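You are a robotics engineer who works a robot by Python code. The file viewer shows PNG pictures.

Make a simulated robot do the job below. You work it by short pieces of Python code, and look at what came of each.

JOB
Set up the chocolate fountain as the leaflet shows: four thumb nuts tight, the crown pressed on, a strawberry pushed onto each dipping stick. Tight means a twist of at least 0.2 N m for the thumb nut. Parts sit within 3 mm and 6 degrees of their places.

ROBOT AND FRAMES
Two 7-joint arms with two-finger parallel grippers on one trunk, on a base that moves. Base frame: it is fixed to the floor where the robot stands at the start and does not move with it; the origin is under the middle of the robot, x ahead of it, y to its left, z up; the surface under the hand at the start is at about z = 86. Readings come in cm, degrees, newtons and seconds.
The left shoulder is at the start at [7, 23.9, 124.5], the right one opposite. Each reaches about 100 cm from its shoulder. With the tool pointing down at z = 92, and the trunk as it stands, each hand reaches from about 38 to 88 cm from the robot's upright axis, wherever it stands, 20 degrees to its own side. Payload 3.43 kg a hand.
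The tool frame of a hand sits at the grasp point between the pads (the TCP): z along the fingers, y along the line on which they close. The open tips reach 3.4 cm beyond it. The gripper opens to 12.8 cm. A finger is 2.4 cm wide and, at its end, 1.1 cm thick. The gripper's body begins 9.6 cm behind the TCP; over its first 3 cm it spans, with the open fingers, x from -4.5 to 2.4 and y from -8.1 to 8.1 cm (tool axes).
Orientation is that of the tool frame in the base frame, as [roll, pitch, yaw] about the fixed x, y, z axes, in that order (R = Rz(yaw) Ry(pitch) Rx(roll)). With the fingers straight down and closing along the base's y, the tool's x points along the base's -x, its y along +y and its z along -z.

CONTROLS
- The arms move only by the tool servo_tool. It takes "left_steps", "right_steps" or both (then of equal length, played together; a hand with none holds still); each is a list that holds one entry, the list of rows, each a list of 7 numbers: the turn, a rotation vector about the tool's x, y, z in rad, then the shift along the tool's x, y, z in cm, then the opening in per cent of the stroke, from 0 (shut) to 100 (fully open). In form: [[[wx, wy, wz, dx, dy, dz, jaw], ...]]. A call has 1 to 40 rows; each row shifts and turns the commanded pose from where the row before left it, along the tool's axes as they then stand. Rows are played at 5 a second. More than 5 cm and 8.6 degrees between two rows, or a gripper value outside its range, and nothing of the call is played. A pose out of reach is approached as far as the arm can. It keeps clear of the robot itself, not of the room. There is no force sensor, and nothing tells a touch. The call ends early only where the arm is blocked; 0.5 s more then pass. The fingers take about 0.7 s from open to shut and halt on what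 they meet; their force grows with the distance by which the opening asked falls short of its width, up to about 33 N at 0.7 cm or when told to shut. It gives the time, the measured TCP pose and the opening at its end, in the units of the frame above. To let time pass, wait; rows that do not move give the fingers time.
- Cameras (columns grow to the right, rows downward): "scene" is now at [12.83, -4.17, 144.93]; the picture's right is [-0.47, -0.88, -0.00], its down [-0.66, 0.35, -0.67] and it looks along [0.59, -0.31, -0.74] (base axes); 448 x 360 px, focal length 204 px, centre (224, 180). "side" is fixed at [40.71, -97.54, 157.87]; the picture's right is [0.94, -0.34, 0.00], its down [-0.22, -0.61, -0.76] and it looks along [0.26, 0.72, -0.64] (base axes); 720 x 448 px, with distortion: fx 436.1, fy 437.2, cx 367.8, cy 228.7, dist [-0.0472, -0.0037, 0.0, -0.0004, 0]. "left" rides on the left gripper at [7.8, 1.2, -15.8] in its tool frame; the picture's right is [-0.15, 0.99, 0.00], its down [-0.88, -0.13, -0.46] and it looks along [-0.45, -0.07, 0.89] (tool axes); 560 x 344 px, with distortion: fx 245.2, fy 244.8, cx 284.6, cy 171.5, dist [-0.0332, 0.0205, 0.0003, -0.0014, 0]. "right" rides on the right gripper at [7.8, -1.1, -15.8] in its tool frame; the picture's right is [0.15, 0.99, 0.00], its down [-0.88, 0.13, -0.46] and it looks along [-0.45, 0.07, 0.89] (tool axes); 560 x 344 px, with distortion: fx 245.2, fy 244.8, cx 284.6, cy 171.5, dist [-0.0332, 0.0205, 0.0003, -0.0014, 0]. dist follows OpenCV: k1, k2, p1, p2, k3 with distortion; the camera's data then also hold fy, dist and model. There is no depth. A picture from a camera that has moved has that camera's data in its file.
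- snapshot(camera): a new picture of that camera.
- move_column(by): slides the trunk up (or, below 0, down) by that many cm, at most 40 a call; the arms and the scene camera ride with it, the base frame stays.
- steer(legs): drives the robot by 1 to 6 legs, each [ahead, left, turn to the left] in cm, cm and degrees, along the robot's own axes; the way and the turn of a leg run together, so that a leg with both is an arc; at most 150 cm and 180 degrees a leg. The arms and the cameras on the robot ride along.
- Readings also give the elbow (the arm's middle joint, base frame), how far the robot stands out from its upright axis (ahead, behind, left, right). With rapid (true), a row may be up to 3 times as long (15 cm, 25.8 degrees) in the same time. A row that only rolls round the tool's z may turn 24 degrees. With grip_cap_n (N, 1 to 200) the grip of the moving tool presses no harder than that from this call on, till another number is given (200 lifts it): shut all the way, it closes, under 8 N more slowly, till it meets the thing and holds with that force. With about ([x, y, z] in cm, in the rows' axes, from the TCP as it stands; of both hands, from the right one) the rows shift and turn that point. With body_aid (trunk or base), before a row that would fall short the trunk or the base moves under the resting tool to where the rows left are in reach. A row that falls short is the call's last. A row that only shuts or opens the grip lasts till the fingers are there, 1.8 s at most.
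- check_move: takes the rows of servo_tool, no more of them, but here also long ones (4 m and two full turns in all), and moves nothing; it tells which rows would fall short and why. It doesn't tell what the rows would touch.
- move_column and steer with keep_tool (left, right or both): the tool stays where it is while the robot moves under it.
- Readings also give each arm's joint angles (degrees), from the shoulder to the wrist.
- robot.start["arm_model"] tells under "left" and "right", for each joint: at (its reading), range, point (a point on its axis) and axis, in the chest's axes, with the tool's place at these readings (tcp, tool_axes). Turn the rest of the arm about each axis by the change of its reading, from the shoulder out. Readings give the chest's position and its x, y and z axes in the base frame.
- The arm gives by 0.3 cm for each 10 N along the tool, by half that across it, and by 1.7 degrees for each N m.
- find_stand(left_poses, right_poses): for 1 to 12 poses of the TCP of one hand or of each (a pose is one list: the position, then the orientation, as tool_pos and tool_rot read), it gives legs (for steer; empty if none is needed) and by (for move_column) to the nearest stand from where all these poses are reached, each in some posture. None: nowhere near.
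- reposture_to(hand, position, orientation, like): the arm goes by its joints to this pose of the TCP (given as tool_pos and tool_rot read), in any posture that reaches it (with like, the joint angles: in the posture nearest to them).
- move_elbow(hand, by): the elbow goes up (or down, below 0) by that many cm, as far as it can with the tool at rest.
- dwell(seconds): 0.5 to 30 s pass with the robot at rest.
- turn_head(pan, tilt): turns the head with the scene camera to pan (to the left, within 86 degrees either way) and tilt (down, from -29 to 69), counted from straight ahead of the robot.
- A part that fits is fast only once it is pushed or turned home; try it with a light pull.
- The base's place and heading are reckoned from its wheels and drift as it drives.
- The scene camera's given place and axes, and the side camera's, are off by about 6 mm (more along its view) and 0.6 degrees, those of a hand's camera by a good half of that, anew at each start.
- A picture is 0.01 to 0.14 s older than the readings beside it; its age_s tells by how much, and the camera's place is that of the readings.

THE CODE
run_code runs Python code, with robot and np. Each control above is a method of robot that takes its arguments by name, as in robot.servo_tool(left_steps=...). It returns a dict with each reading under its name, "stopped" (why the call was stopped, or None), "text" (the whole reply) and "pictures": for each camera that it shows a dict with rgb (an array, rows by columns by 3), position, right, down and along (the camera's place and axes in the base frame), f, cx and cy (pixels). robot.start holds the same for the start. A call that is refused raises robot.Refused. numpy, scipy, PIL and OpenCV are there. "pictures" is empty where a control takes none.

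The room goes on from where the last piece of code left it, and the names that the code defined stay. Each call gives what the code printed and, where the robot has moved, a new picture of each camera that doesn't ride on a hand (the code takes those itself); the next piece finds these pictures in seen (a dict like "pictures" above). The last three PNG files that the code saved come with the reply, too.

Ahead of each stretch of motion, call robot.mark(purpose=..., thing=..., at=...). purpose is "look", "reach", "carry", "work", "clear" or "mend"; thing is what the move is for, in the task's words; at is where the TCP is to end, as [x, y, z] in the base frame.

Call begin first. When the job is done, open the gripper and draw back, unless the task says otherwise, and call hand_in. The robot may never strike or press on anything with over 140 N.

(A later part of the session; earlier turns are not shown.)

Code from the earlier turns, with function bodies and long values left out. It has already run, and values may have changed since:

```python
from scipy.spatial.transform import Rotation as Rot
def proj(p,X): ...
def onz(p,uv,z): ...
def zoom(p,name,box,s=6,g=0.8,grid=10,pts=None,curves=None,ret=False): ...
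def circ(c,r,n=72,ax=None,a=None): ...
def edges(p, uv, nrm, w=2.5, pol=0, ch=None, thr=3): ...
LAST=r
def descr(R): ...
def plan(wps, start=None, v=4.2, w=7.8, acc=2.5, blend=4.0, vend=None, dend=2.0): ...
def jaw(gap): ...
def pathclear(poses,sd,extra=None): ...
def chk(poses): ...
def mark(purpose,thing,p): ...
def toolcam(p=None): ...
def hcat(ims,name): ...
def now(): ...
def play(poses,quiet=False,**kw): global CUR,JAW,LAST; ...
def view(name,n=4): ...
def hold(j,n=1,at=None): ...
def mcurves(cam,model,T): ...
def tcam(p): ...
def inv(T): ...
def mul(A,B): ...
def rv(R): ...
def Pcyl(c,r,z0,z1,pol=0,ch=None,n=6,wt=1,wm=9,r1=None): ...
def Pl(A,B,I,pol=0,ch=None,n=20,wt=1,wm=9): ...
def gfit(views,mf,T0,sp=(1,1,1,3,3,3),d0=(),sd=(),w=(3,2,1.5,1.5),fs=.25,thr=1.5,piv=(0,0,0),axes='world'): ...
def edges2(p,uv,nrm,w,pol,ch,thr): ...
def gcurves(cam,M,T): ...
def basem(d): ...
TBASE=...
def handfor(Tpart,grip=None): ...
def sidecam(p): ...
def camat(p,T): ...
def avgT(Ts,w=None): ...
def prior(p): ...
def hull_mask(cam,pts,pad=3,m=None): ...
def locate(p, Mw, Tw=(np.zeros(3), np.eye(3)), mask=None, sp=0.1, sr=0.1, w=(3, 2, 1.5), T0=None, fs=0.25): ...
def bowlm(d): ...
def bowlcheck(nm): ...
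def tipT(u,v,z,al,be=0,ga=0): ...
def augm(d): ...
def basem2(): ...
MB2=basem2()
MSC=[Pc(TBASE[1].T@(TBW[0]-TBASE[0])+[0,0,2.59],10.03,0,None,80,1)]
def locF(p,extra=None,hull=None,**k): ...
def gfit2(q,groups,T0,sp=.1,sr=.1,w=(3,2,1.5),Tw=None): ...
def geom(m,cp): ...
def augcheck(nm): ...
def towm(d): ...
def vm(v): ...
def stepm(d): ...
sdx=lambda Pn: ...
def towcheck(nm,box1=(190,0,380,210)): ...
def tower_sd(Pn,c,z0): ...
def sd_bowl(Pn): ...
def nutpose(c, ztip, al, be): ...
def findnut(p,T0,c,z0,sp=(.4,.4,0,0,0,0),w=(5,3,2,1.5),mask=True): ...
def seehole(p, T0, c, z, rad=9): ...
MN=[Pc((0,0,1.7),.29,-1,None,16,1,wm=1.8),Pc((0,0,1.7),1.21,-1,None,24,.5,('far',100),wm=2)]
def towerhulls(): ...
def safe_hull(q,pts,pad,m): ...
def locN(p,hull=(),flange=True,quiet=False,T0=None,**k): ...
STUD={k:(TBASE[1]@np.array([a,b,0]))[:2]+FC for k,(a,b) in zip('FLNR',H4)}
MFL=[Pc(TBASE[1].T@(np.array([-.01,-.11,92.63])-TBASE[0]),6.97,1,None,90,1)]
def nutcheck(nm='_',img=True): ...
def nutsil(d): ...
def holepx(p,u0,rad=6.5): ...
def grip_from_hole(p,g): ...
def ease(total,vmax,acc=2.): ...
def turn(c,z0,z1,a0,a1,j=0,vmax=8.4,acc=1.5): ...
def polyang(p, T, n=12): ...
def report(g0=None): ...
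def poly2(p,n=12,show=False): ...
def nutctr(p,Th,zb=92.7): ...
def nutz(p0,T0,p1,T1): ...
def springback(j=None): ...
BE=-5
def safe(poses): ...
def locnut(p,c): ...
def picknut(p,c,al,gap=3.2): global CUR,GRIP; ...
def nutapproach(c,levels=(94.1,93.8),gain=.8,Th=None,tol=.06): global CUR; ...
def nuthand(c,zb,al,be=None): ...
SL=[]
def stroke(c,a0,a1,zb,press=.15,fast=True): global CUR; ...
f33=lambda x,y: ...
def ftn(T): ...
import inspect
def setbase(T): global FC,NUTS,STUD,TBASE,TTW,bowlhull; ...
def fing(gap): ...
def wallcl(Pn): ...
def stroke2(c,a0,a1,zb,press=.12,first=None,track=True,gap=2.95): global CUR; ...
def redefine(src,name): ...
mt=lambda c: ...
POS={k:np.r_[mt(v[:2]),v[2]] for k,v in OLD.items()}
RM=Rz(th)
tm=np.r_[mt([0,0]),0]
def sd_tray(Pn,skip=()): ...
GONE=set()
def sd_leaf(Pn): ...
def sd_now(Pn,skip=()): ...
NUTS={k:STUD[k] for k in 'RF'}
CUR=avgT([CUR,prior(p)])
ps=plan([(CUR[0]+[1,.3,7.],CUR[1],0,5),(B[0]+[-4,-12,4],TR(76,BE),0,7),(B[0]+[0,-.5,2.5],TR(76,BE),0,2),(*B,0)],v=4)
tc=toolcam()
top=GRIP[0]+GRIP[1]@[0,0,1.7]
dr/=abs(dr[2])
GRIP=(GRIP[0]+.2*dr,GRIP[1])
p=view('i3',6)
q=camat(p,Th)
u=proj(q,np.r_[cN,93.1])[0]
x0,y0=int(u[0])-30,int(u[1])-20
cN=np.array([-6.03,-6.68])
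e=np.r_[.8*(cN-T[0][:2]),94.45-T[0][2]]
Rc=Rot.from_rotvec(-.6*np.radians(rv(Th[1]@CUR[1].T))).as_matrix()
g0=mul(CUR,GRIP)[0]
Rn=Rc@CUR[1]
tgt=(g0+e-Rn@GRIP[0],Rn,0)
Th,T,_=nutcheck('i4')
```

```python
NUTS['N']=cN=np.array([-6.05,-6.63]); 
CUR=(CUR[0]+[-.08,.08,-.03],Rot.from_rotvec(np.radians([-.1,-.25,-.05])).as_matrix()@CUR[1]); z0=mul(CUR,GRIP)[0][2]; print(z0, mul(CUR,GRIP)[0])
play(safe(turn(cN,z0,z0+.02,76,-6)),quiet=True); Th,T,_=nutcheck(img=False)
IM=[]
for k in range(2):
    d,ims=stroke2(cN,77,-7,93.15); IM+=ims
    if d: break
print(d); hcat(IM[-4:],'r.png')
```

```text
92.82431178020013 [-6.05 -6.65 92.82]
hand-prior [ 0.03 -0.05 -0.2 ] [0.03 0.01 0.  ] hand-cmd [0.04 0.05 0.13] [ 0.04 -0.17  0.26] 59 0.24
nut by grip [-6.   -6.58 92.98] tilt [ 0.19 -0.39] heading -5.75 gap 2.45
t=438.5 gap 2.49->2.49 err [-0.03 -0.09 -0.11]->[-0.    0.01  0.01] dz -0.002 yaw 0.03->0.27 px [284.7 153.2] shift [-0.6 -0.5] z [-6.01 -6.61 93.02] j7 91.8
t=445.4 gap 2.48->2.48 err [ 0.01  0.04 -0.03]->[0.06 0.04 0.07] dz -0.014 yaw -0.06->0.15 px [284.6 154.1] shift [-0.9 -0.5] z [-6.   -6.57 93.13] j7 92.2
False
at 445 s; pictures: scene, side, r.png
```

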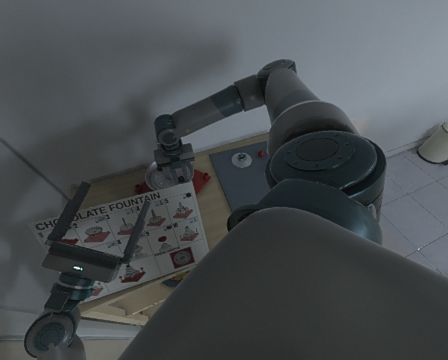

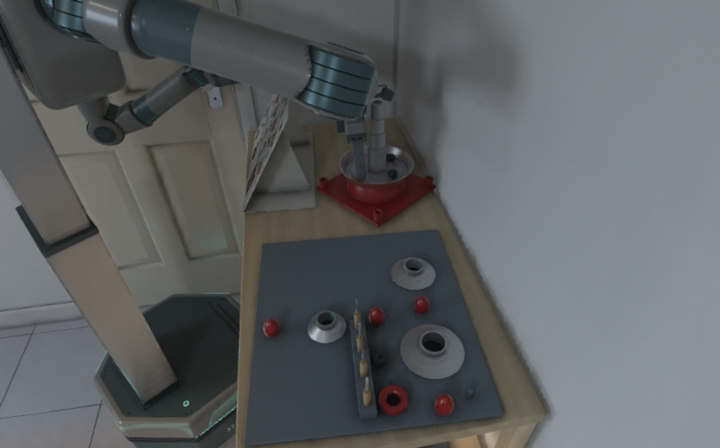

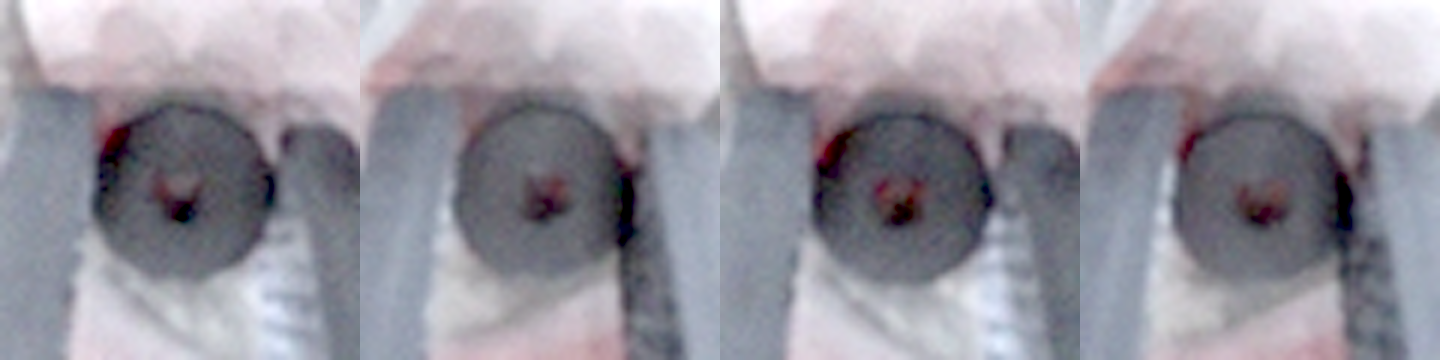

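```python
redefine(inspect.getsource(stroke2).replace("np.linalg.norm(u1-u0)>1.2","np.linalg.norm(u1-u0)>2.2"),'stroke2')
NUTS['N']=cN=np.array([-6.02,-6.6]); IM=[]
for k in range(8):
    d,ims=stroke2(cN,78,-8,93.12); IM+=ims
    if d: break
print(d); hcat(IM[-4:],'r.png')
```

```text
t=452.3 gap 2.51->2.51 err [-0.04 -0.02 -0.06]->[-0.    0.01  0.05] dz -0.005 yaw 0.06->0.41 px [284.9 153.8] shift [-1.1 -0.7] z [-5.99 -6.57 93.06] j7 93.3
t=459.1 gap 2.49->2.49 err [-0.01  0.08 -0.04]->[ 0.12 -0.    0.06] dz -0.012 yaw 0.02->-0.17 px [284.8 154.8] shift [-0.9  0. ] z [-5.99 -6.57 93.11] j7 93.5
t=466.2 gap 2.45->2.44 err [-0.02 -0.    0.03]->[0.11 0.15 0.4 ] dz 0.257 yaw -0.00->0.14 px [284.7 153.9] shift [-1.1  0.1] z [-5.97 -6.44 93.42] j7 93.3
t=472.7 gap 2.46->2.46 err [-0.03  0.02  0.04]->[0.05 0.01 0.14] dz -0.024 yaw 0.02->0.17 px [284.7 154. ] shift [-0.8 -0.9] z [-5.99 -6.59 93.  ] j7 93.1
t=479.5 gap 2.47->2.46 err [-0.03 -0.03  0.03]->[0.01 0.02 0.12] dz -0.031 yaw 0.11->0.33 px [284.7 153.4] shift [-0.9 -0.7] z [-5.98 -6.57 93.01] j7 93.4
t=486.3 gap 2.49->2.49 err [-0.03  0.06 -0.01]->[ 0.08 -0.    0.1 ] dz -0.011 yaw -0.32->-0.12 px [284.7 154. ] shift [-0.6 -0.6] z [-6.   -6.6  92.86] j7 93.5
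t=493.3 gap 2.48->2.48 err [-0.03 -0.02 -0.04]->[0.04 0.01 0.07] dz -0.012 yaw -0.18->0.09 px [284.6 153.6] shift [-0.6 -0.3] z [-6.   -6.58 92.98] j7 93.2
t=500.1 gap 2.51->2.51 err [-0.03  0.11  0.05]->[ 0.14 -0.01  0.16] dz -0.012 yaw 0.12->0.04 px [284.4 154.3] shift [-0.6 -0.2] z [-6.02 -6.59 92.84] j7 93.4
False
at 500 s; pictures: scene, side, r.png
```

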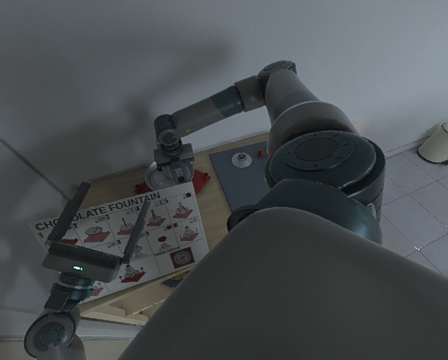

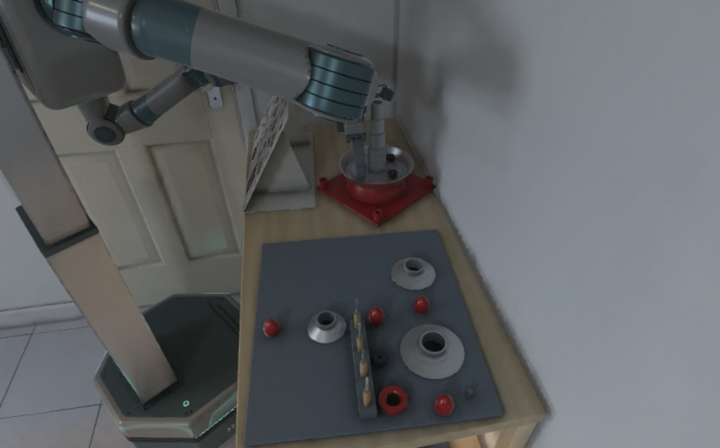

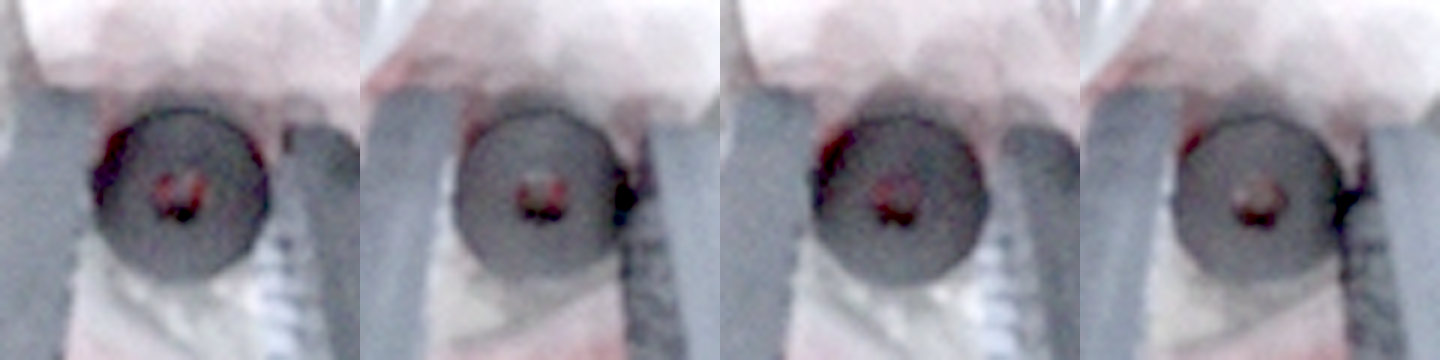

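```python
IM=[]
for k in range(9):
    d,ims=stroke2(cN,78,-8,93.1); IM+=ims
    if d: break
print(d); hcat(IM[-4:],'r.png')
```

```text
t=506.9 gap 2.5->2.49 err [-0.03  0.06  0.02]->[ 0.12 -0.02  0.11] dz -0.037 yaw -0.14->0.09 px [284.7 153.8] shift [-1.  -0.5] z [-5.99 -6.59 92.79] j7 93.2
t=513.5 gap 2.44->2.44 err [-0.02  0.05  0.02]->[ 0.06 -0.    0.13] dz -0.012 yaw -0.04->-0.14 px [284.4 153.6] shift [-0.3 -0.5] z [-6.02 -6.61 92.76] j7 93.8
t=520.5 gap 2.45->2.44 err [-0.01  0.13 -0.01]->[ 0.17 -0.    0.09] dz -0.017 yaw -0.12->-0.19 px [284.5 154.4] shift [-0.7 -0.5] z [-6.   -6.59 92.75] j7 93.4
t=527.6 gap 2.47->2.47 err [-0.    0.11  0.02]->[ 0.16 -0.03  0.1 ] dz -0.046 yaw -0.03->-0.12 px [284.5 154.1] shift [-0.8 -0.4] z [-5.99 -6.6  92.68] j7 93.7
t=534.6 gap 2.51->2.51 err [-0.02  0.02  0.03]->[0.06 0.01 0.12] dz -0.033 yaw 0.10->0.03 px [284.7 152.9] shift [-0.4 -0.3] z [-6.   -6.61 92.7 ] j7 93.3
t=541.6 gap 2.49->2.49 err [-0.03  0.07  0.01]->[0.07 0.01 0.13] dz -0.000 yaw -0.20->0.06 px [284.7 153.3] shift [-0.8 -0.4] z [-6.   -6.58 92.73] j7 93.8
t=548.5 gap 2.5->2.47 err [-0.03  0.02  0.01]->[ 0.22 -0.    0.03] dz -0.098 yaw -0.09->-0.15 px [284.7 152.9] shift [-0.9  1.7] z [-6.   -6.59 92.65] j7 93.6
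True
at 549 s; pictures: scene, side, r.png
```

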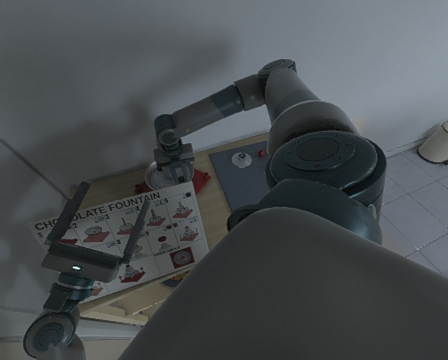

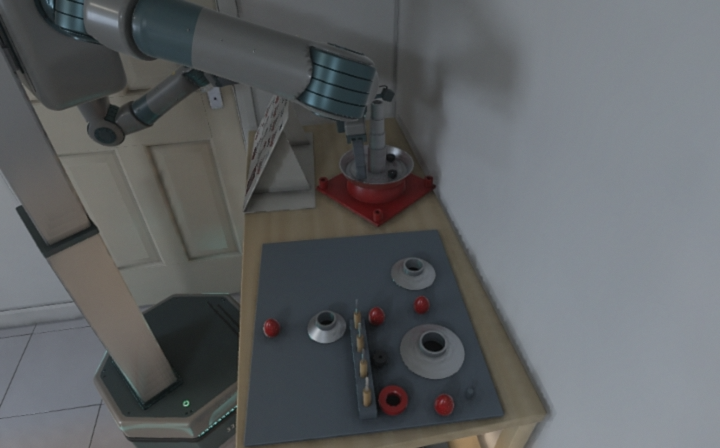

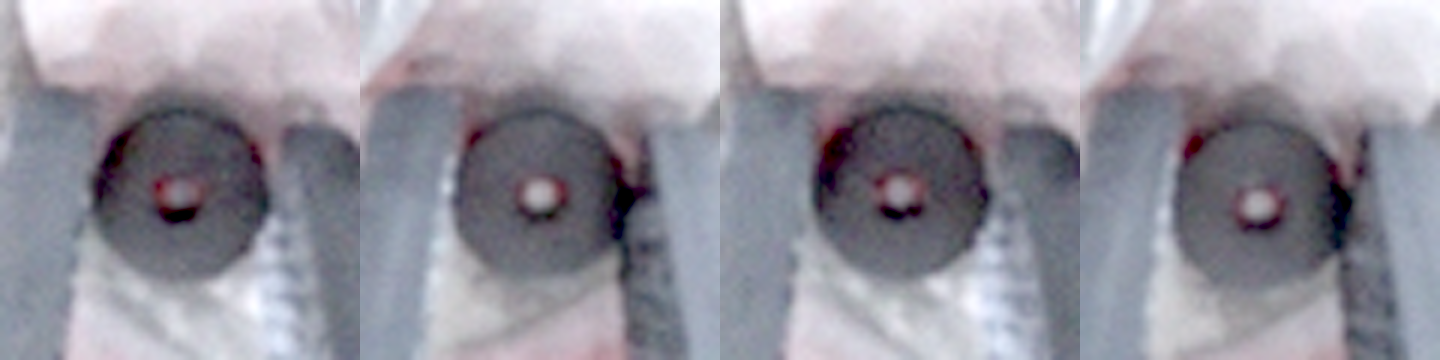

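```python
x=springback(jaw(2.95)); sb=rv(x[2][1]@x[3][1].T)[2]
if sb<.5:
    d,ims=stroke2(cN,12,-7,93.1); hcat(ims,'r.png'); x=springback(jaw(2.95))
```

```text
spring-back deg [-0.01 -0.08 -0.09] (readings [-0.08 -0.08 -0.03] ) -> twist -0.06 N m shift [ 0.02 -0.1   0.02] [65.2, 65.0, -90.0, 111.1, -113.9, 73.4, 93.6] [65.2, 64.9, -90.1, 111.1, -113.9, 73.3, 93.7]
t=552.3 gap 2.47->2.46 err [ 0.11 -0.   -0.06]->[0.18 0.   0.08] dz 0.022 yaw 0.06->-0.32 px [284.7 154. ] shift [-1.1 -0.6] z [-5.64 -6.54 93.68] j7 92.6
spring-back deg [-0.03 -0.23  0.11] (readings [-0.06 -0.21  0.17] ) -> twist 0.06 N m shift [-0.05 -0.07  0.09] [63.9, 65.0, -88.4, 111.2, -114.3, 74.0, 92.6] [65.4, 65.0, -90.3, 111.1, -113.7, 73.2, 92.9]
at 553 s; pictures: scene, side, r.png
```

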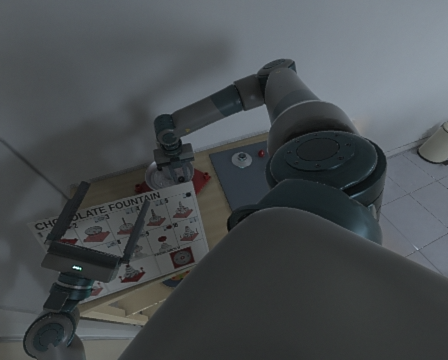

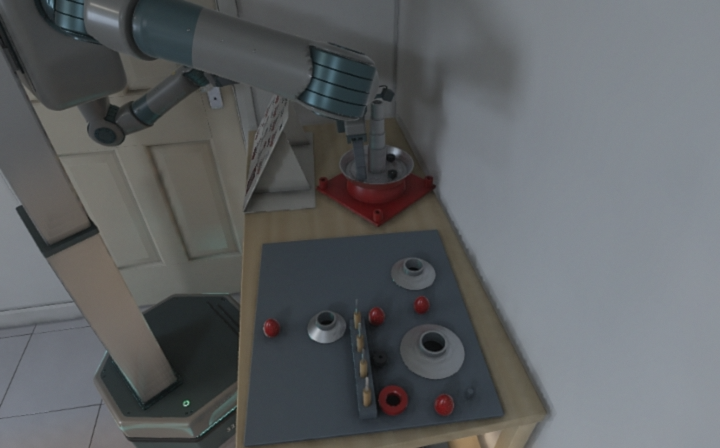

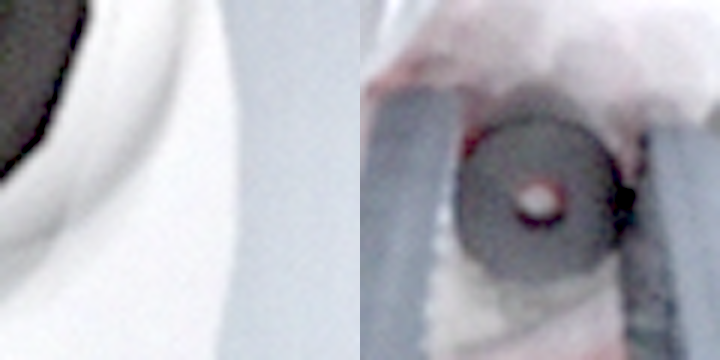

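```python
IM=[]
for k in range(4):
    d,ims=stroke2(cN,78,-7,93.1); IM+=ims
    if d: break
print(d); hcat(IM[-4:],'r.png')
if d: x=springback(jaw(2.95))
```

```text
t=559.8 gap 2.44->2.46 err [-0.03 -0.03  0.03]->[ 0.08 -0.02  0.05] dz -0.099 yaw -0.04->-0.11 px [284.6 152.3] shift [-0.5  0.5] z [-6.01 -6.62 92.59] j7 92.6
True
spring-back deg [-0.05 -0.08 -0.05] (readings [-0.03 -0.09  0.03] ) -> twist -0.03 N m shift [ 0.01 -0.07  0.01] [63.7, 65.2, -88.3, 111.4, -114.4, 73.7, 92.6] [63.7, 65.1, -88.2, 111.4, -114.3, 73.7, 92.6]
at 561 s; pictures: scene, side, r.png
```

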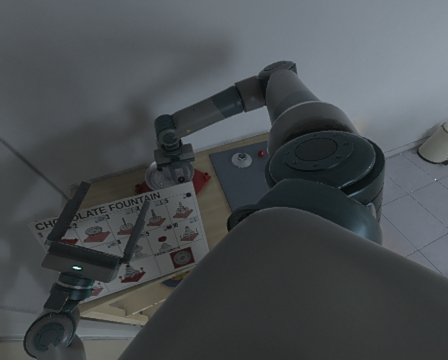

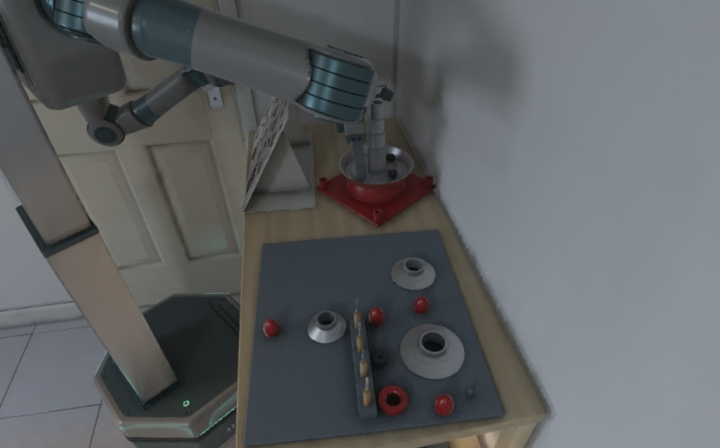

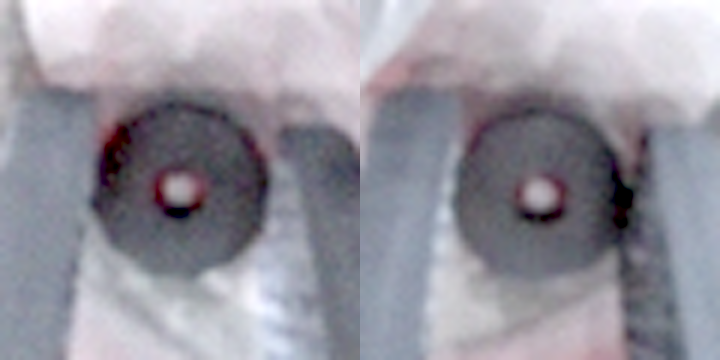

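```python
a_=descr(CUR[1])[0]; print(a_)
play(hold(0,1)+turn(cN,92.98,92.98,a_,a_-5,vmax=3),quiet=True); print(LAST['right_finger_gap'])
x=springback(jaw(2.95))
hcat([zoom(p,'',(255,120,315,180),8,ret=True,g=.5,grid=0) for p in x[:2]],'r.png')
```

```text
-6.999999999999999
2.46
spring-back deg [-0.41  0.14  0.36] (readings [-0.5   0.13  0.46] ) -> twist 0.21 N m shift [ 0.07 -0.06  0.05] [64.9, 64.8, -89.6, 111.0, -113.7, 74.0, 97.1] [64.7, 65.0, -89.5, 111.3, -113.9, 73.6, 97.8]
at 563 s; pictures: scene, side, r.png
```

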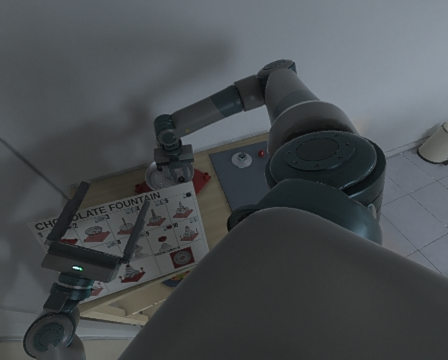

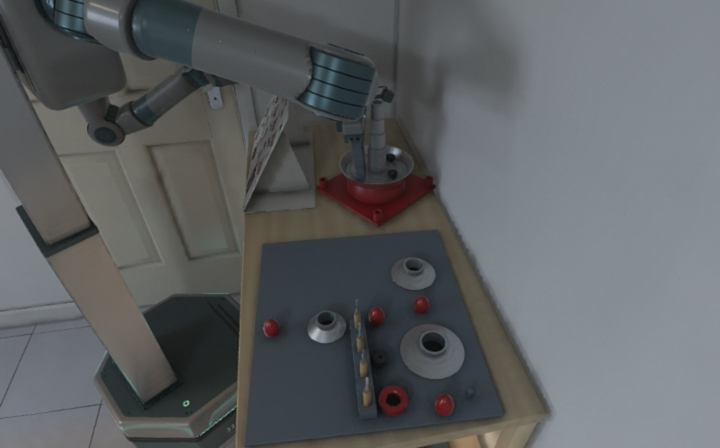

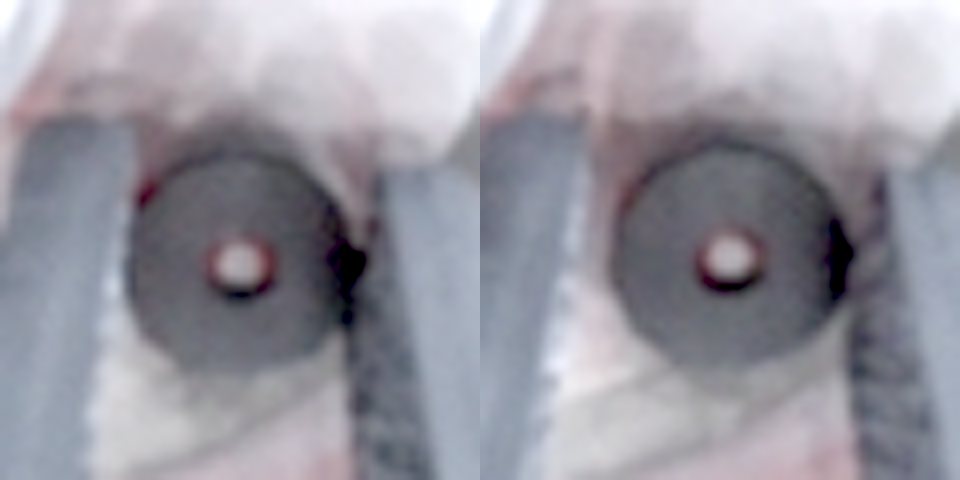

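```python
back=turn(cN,93.1,93.1,-12,22,jaw(2.95)); 
play(back+[(*back[-1][:2],0)]+turn(cN,93.1,93.0,22,-13,vmax=7),quiet=True,grip_cap_n=31); print(LAST['right_finger_gap'],LAST['stopped'])
x=springback(jaw(2.95))
hcat([zoom(p,'',(255,120,315,180),8,ret=True,g=.5,grid=0) for p in x[:2]],'r.png')
```

```text
2.49 None
spring-back deg [-0.   -0.22  0.06] (readings [-0.   -0.21  0.05] ) -> twist 0.04 N m shift [-0.04 -0.22 -0.23] [64.8, 65.0, -89.1, 111.6, -114.0, 74.4, 98.8] [64.7, 64.9, -89.0, 111.4, -113.9, 74.4, 98.7]
at 568 s; pictures: scene, side, r.png
```

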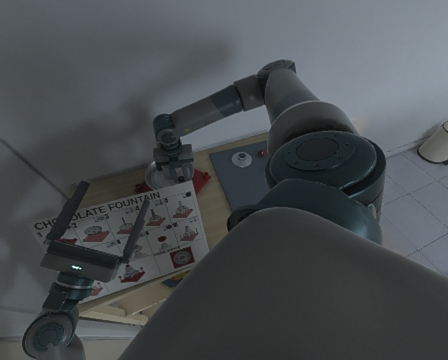

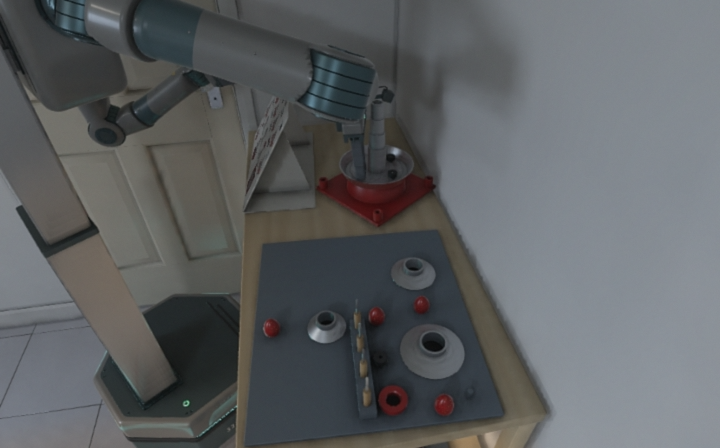

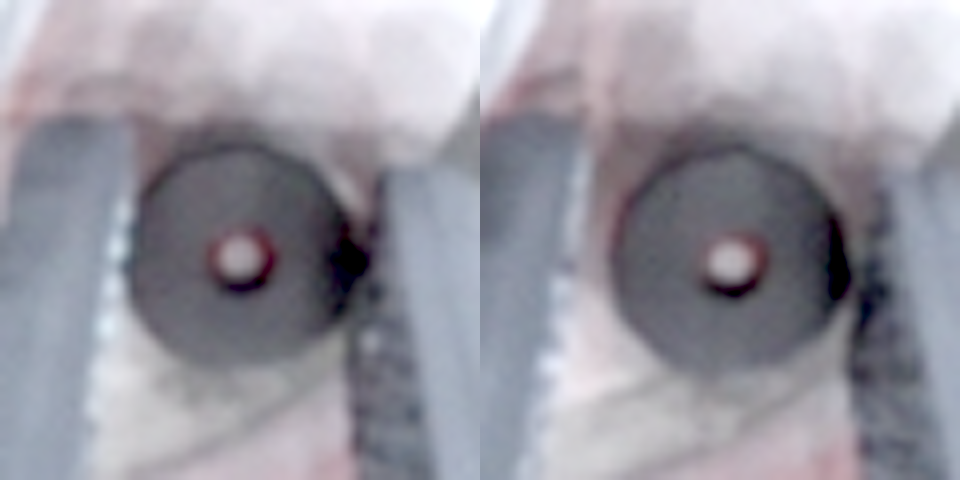

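```python
def nutphase(p,Th,c,ztop=94.4,full=False):
    q=camat(p,Th); _,u=nutctr(p,Th); c3=onz(q,[u],ztop); a=np.linspace(0,2*np.pi,180,endpoint=False)
    hd=np.radians(descr(Th[1])[0]); rel=np.degrees((a-hd+np.pi)%(2*np.pi)-np.pi)
    uv=proj(q,circ(c3,1.22,a=a)); uv2=proj(q,circ(c3,1.32,a=a)); nr=uv2-uv; sc=np.linalg.norm(nr,axis=1)/.1; nr/=np.linalg.norm(nr,axis=1,keepdims=True)
    e,ok,gm=edges(p,uv,nr,1.8,-1,[0,.5,.5],1.0); r=((e-uv)*nr).sum(1)/sc
    out=[]
    for m in (abs(rel)>125,abs(rel)<50):
        m=m&ok
        if m.sum()<20: out.append(0j); continue
        t=np.radians(rel[m]-(180*np.sign(rel[m]) if abs(rel[m]).mean()>90 else 0)); A=np.c_[np.cos(12*a[m]),np.sin(12*a[m]),t*0+1,t,t**2,t**3]
        k=np.linalg.lstsq(A,r[m],rcond=None)[0]; out.append(k[0]+1j*k[1])
    f=lambda z:(round(abs(z),3),round(np.degrees(np.angle(z))/12%30,1))
    return f(out[0]),f(out[1])
for i in range(len(SL)-9,len(SL)):
    p0,T0_,p1,T1_=SL[i]
    print(i,'hd',descr(T0_[1])[0].round(1),descr(T1_[1])[0].round(1),'gap',p0['gap'],p1['gap'],nutphase(p0,T0_,cN),'->',nutphase(p1,T1_,cN))
print('last',nutphase(x[0],x[2],cN),nutphase(x[1],x[3],cN))
```

```text
37 hd 77.9 -7.9 gap 2.5 2.49 ((np.float64(0.026), np.float64(27.0)), (np.float64(0.019), np.float64(0.1))) -> ((np.float64(0.033), np.float64(2.1)), (np.float64(0.02), np.float64(29.5)))
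38 hd 78.0 -8.1 gap 2.44 2.44 ((np.float64(0.029), np.float64(1.1)), (np.float64(0.005), np.float64(4.6))) -> ((np.float64(0.021), np.float64(2.8)), (np.float64(0.014), np.float64(4.9)))
39 hd 77.9 -8.2 gap 2.45 2.44 ((np.float64(0.017), np.float64(0.8)), (np.float64(0.027), np.float64(2.7))) -> ((np.float64(0.026), np.float64(9.4)), (np.float64(0.007), np.float64(5.0)))
40 hd 78.0 -8.1 gap 2.47 2.47 ((np.float64(0.013), np.float64(1.2)), (np.float64(0.005), np.float64(28.7))) -> ((np.float64(0.01), np.float64(10.8)), (np.float64(0.004), np.float64(25.5)))
41 hd 78.1 -8.0 gap 2.51 2.51 ((np.float64(0.007), np.float64(8.4)), (np.float64(0.006), np.float64(9.1))) -> ((np.float64(0.021), np.float64(6.1)), (np.float64(0.009), np.float64(16.5)))
42 hd 77.8 -7.9 gap 2.49 2.49 ((np.float64(0.008), np.float64(24.3)), (np.float64(0.016), np.float64(9.7))) -> ((np.float64(0.026), np.float64(4.0)), (np.float64(0.007), np.float64(16.7)))
43 hd 77.9 -8.1 gap 2.5 2.47 ((np.float64(0.015), np.float64(26.2)), (np.float64(0.004), np.float64(9.5))) -> ((np.float64(0.036), np.float64(5.3)), (np.float64(0.004), np.float64(5.6)))
44 hd 12.1 -7.3 gap 2.47 2.46 ((0.0, np.float64(0.0)), (0.0, np.float64(0.0))) -> ((np.float64(0.028), np.float64(5.9)), (np.float64(0.007), np.float64(3.0)))
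45 hd 77.9 -7.1 gap 2.44 2.46 ((np.float64(0.035), np.float64(1.9)), (np.float64(0.006), np.float64(9.6))) -> ((np.float64(0.039), np.float64(2.1)), (np.float64(0.021), np.float64(28.5)))
last ((np.float64(0.004), np.float64(18.7)), (np.float64(0.015), np.float64(20.4))) ((np.float64(0.01), np.float64(19.3)), (np.float64(0.004), np.float64(11.4)))
at 568 s; pictures: none, as the robot has not moved
```

```python
print('lag before/after opening',rv(x[2][1]@CUR[1].T),rv(x[3][1]@CUR[1].T))
back=turn(cN,93.1,93.1,-13,18,jaw(2.95)); play(back+[(*back[-1][:2],0)],quiet=True)
PR=[]
def lagread(n=6):
    p=view('_',n); r=rv(prior(p)[1]@CUR[1].T); a=descr(CUR[1])[0]; PR.append((p,CUR))
    print('hd %.0f'%a,'lag',r,'pos',prior(p)[0]-CUR[0],'gap',p['gap'],'j7',LAST['right_joint angles'][6]); return p
lagread()
for a in (13,8,3,-2,-7,-12):
    play([(*nuthand(cN,93.05,a),0)],quiet=True); lagread()
x=springback(jaw(2.95))
for p,C_ in PR[-3:]:
    Th=locN(p,quiet=True); print(rv(Th[1]@C_[1].T),nutphase(p,Th,cN))
print(nutphase(x[1],x[3],cN))
```

```text
lag before/after opening [ 0.07 -0.32 -0.01] [ 0.08 -0.1  -0.07]
hd 18 lag [ 0.18 -0.35 -0.41] pos [0.14 0.11 0.15] gap 2.44 j7 67.5
hd 13 lag [-0.14  0.   -0.15] pos [0.14 0.18 0.21] gap 2.44 j7 72.2
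hd 8 lag [ 0.29 -0.13  0.27] pos [0.09 0.15 0.23] gap 2.45 j7 76.9
hd 3 lag [ 0.2  -0.04  0.6 ] pos [0.24 0.14 0.22] gap 2.44 j7 81.5
hd -2 lag [-0.01  0.04  0.5 ] pos [0.25 0.1  0.17] gap 2.46 j7 86.6
hd -7 lag [-0.08  0.02  0.5 ] pos [0.26 0.08 0.2 ] gap 2.49 j7 91.6
hd -12 lag [-0.21  0.08  0.4 ] pos [0.17 0.03 0.15] gap 2.49 j7 96.7
spring-back deg [-0.42  0.11  0.69] (readings [-0.51  0.1   0.69] ) -> twist 0.41 N m shift [-0.07 -0.22 -0.28] [63.0, 64.6, -87.4, 110.8, -114.3, 74.7, 96.7] [64.5, 64.9, -89.3, 110.9, -114.0, 73.5, 97.7]
[ 0.13 -0.    0.49] ((np.float64(0.015), np.float64(16.4)), (np.float64(0.018), np.float64(16.4)))
[0.06 0.01 0.54] ((np.float64(0.02), np.float64(13.0)), (np.float64(0.007), np.float64(14.3)))
[-0.09  0.05  0.43] ((np.float64(0.007), np.float64(24.0)), (np.float64(0.014), np.float64(19.6)))
((np.float64(0.019), np.float64(25.3)), (np.float64(0.013), np.float64(21.5)))
at 575 s; pictures: scene, side
```

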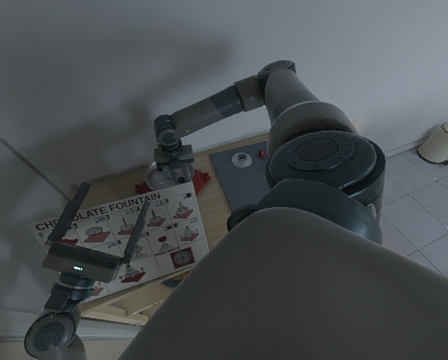

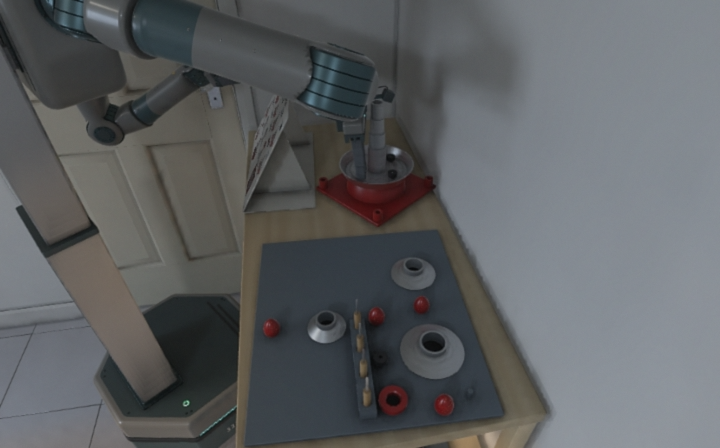

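```python
GRIP_std=GRIP
CUR=avgT([CUR,x[3]],[.3,.7])
c4=POS['n4'][:2]; xdir=np.array([np.cos(np.radians(-4)),np.sin(np.radians(-4))])
B=nutpose(c4+.5*xdir,91.3,-4,BE)
wps=[(CUR[0]+[-.15,-.15,3.0],CUR[1],jaw(3.2),1.5),(*tipT(-8,-16,100,-10,-5),jaw(3.5),6),(*tipT(-9.5,-55,100,-4,-5),jaw(3.8),6),(*B,jaw(3.8))]
ps=plan(wps); chk(ps); print(pathclear(ps,sd_now))
mark('reach','thumb nut',B[0]-[0,0,3.9]); play(safe(ps))
p=view('j1'); T0,c=locnut(p,c4); print(c,c4); q=camat(p,T0)
rk=np.array([[-13.65,-66,89.55],[-13.65,-45.3,89.55]]); rk=np.linspace(rk[0],rk[1],60)@RM.T+tm
zoom(q,'r.png',(205,70,365,210),6,curves=gcurves(q,MN,(np.r_[c,86.5],np.eye(3)))+[proj(q,rk),proj(q,rk-[0,0,3.05])],g=.6)
```

```text
17 rows: every row is in reach
[ 0.8  1.3  2.1  5.2  7.3 10.2 13.6 12.6 12.3  9.8  6.6  4.8  5.   3.8  3.   2.1  1.8]
t=579.1 stop=None read tips [-10.76 -58.    91.41] ori [-3.9 -5.1 -0.2] gap 3.78 q [63.9, 107.8, -115.1, 89.0, -79.3, 35.7, 14.2] elbow [-36. -58. 143.] chest z 140.38
   read-cmd [ 0.12 -0.08  0.11] rot [-0.21 -0.09  0.08] | cam-cmd [-0.13  0.    0.16] rot [-0.23  0.    0.15]
[-11.59 -57.67] [-11.42 -57.87]
r.png px = 204.583 + x/6, 69.5833 + y/6
at 579 s; pictures: scene, side, r.png
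```

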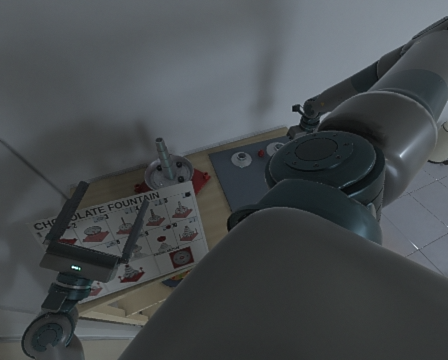

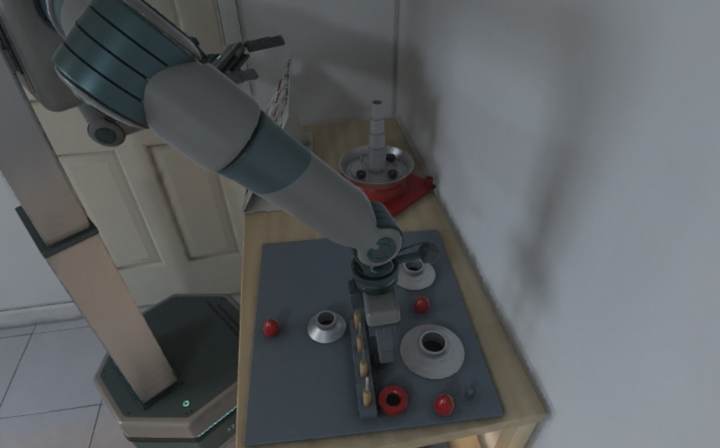

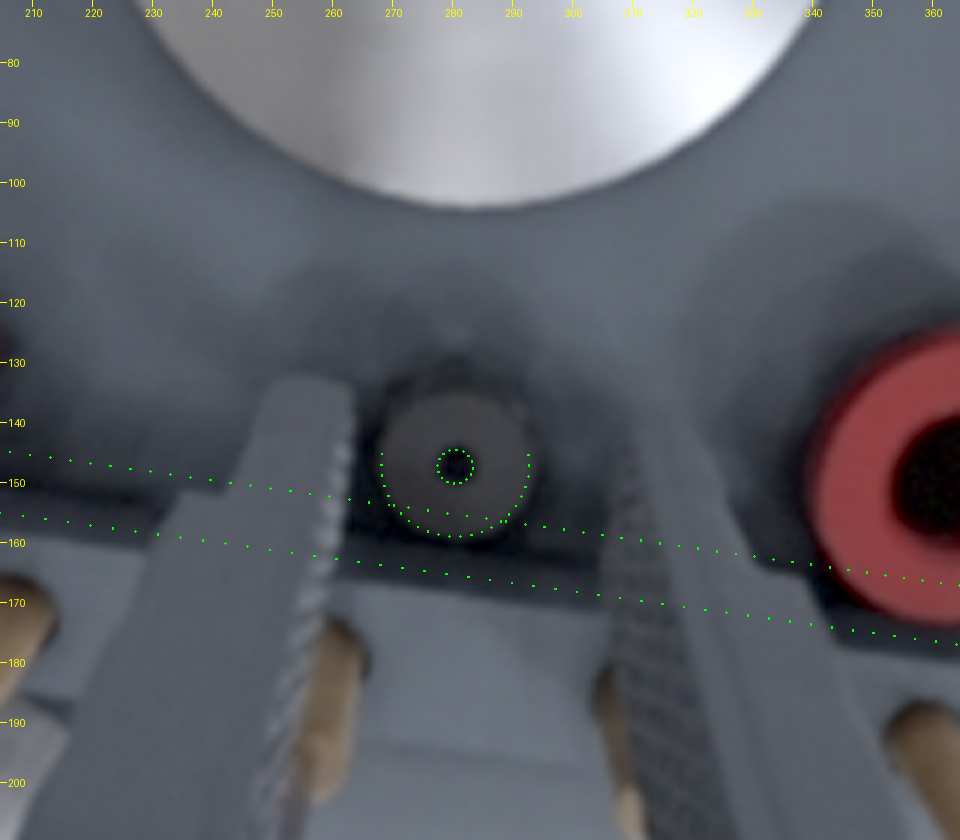

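```python
CUR=(CUR[0]*.15+T0[0]*.85,avgT([CUR,T0])[1])
B=nutpose(c+.33*xdir,87.42,-4,BE); play(safe(plan([(B[0]+[.1,0,1.8],B[1],jaw(3.5),1),(*B,jaw(3.2))],v=1.6,acc=2,w=5)))
p2=view('_'); T0,c=locnut(p2,c); GRIP=mul(inv(T0),(np.r_[c,86.5],np.eye(3))); print('nut middle in tool',GRIP[0]+GRIP[1]@[0,0,1.15])
play(hold(0,1),grip_cap_n=24); p=view('j2'); GRIP=grip_from_hole(p,GRIP); CUR=avgT([CUR,prior(p)]); GONE.add('n4'); print(GRIP[0],p['gap'])
zoom(p,'r.png',(245,115,325,195),9,curves=gcurves(tcam(p),MN,GRIP),g=.6)
cL=STUD['L']
B=nuthand(cL,97.6,-13,BE)
wps=[(CUR[0]+[.3,0,4.],CUR[1],0,2),(CUR[0]+[.8,1,13.],CUR[1],0,6),(*tipT(-10.5,-14,101,-8,-5),0,5),(*tipT(-9,-1,101,-12,-5),0,3),(B[0]+[-.5,0,1.5],B[1],0,2),(*B,0)]
ps=plan(wps,v=4); chk(ps); print(pathclear([(a,b,jaw(2.5)) for a,b,_ in ps],sd_now))
ps2=ps+plan([(*nuthand(cL,92.8,-13),0)],start=ps[-1])+turn(cL,92.8,92.8,-13,-97,0); chk(ps2); print(pathclear([(a,b,jaw(3.)) for a,b,_ in ps2[len(ps):]],sd_now))
```

```text
t=580.9 stop=None read tips [-11.05 -57.83  87.2 ] ori [-4.  -4.8 -0.1] gap 3.19 q [67.3, 103.1, -124.5, 85.2, -76.4, 29.9, 13.1] elbow [-34. -57. 142.] chest z 140.59
   read-cmd [ 0.17 -0.12 -0.22] rot [-0.09  0.21 -0.01] | cam-cmd [ 0.15  0.01 -0.14] rot [-0.08  0.31  0.05]
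nut middle in tool [-0.4   0.01  2.96]
t=582.0 stop=None read tips [-11.07 -57.8   87.21] ori [-4.  -4.8 -0.1] gap 2.47 q [67.1, 103.1, -124.4, 85.3, -76.6, 29.8, 13.3] elbow [-34. -57. 142.] chest z 140.59
   read-cmd [ 0.16 -0.1  -0.21] rot [-0.09  0.21 -0.01] | cam-cmd [ 0.13  0.04 -0.13] rot [-0.13  0.29  0.07]
hole px [284.1  159.47] shift [-0.02  0.02 -0.  ]
[-0.51  0.03  4.1 ] 2.47
r.png px = 244.556 + x/9, 114.556 + y/9
21 rows: every row is in reach
[ 0.6  1.5  2.5  3.5  4.6  4.5  5.5  8.3 11.8 13.8 14.7 13.2 10.7  8.4  6.9  5.5  4.7  4.5  2.5  1.   0.8]
37 rows: every row is in reach
[0.7 0.7 0.7 0.7 0.8 0.8 0.8 0.8 0.8 0.8 0.8 0.8 0.8 0.8 0.7 0.6]
at 582 s; pictures: scene, side, r.png
```

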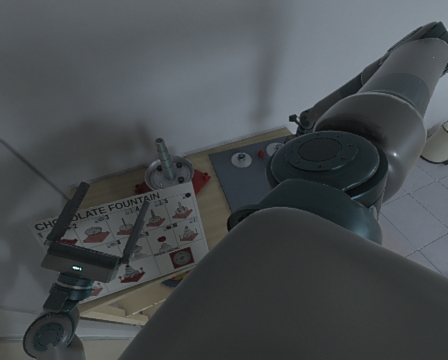

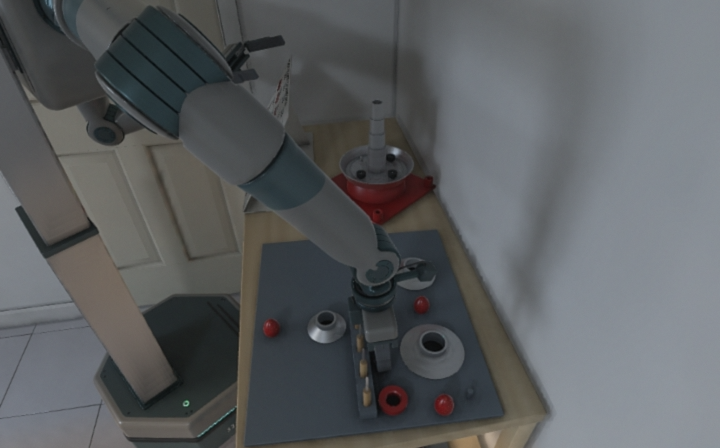

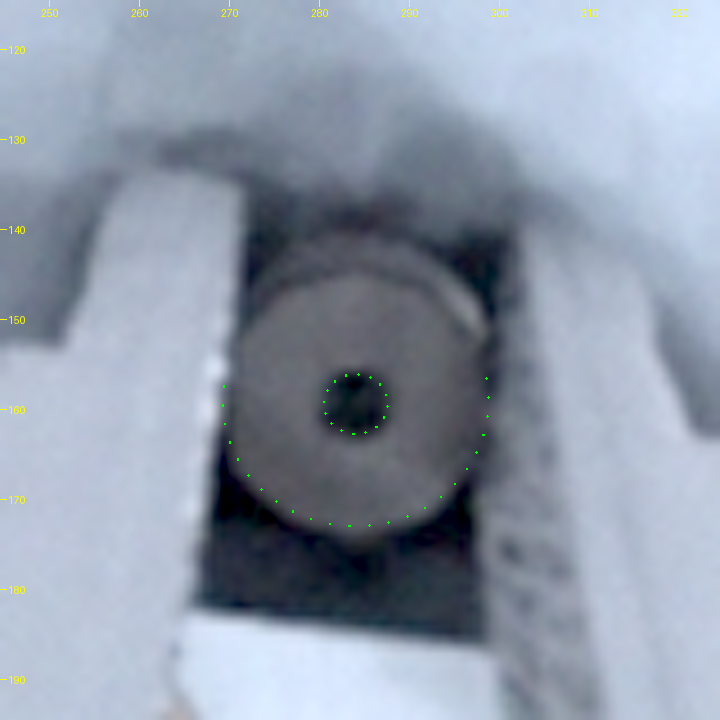

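```python
top=GRIP[0]+GRIP[1]@[0,0,1.7]; dr=(tc['position']-top); dr/=abs(dr[2]); GRIP=(GRIP[0]+.2*dr,GRIP[1]); print(GRIP[0])
mark('carry','thumb nut',nuthand(cL,93,-13)[0]); play(safe(ps))
p=view('j3',6); Th=locN(p); q=camat(p,Th); print(mul(Th,GRIP)[0],cL)
u=proj(q,np.r_[cL,93.1])[0]; x0,y0=int(u[0])-30,int(u[1])-20
zoom(q,'r.png',(x0,y0,x0+60,y0+60),12,grid=10,g=1,curves=[proj(q,circ([*cL,z],.3,12)) for z in (92.63,93.8)])
zoom(q,'s.png',(130,0,480,240),4,grid=20,curves=gcurves(q,MB2+MSC+MFL,TBASE)+[proj(q,circ([*c,z],.3,12)) for z in (92.63,93.8) for c in STUD.values()])
```

```text
[-0.42  0.02  3.9 ]
t=586.8 stop=None read tips [-4.15  1.26 98.25] ori [-13.   -5.3   0.2] gap 2.47 q [69.1, 56.1, -85.2, 106.4, -110.2, 81.7, 99.8] elbow [-12. -31. 131.] chest z 140.69
   read-cmd [ 0.03 -0.06 -0.09] rot [ 0.13 -0.34  0.02] | cam-cmd [ 0.13  0.12 -0.13] rot [ 0.25 -0.22  0.19]
hand-prior [-0.09 -0.15 -0.02] [ 0.03 -0.03  0.05] hand-cmd [-0.01 -0.12 -0.13] [ 0.22 -0.31  0.15] 123 0.32
[-4.56  1.27 97.68] [-4.64  1.38]
r.png px = 251.542 + x/12, 119.542 + y/12
s.png px = 129.625 + x/4, -0.375 + y/4
at 587 s; pictures: scene, side, r.png, s.png
```

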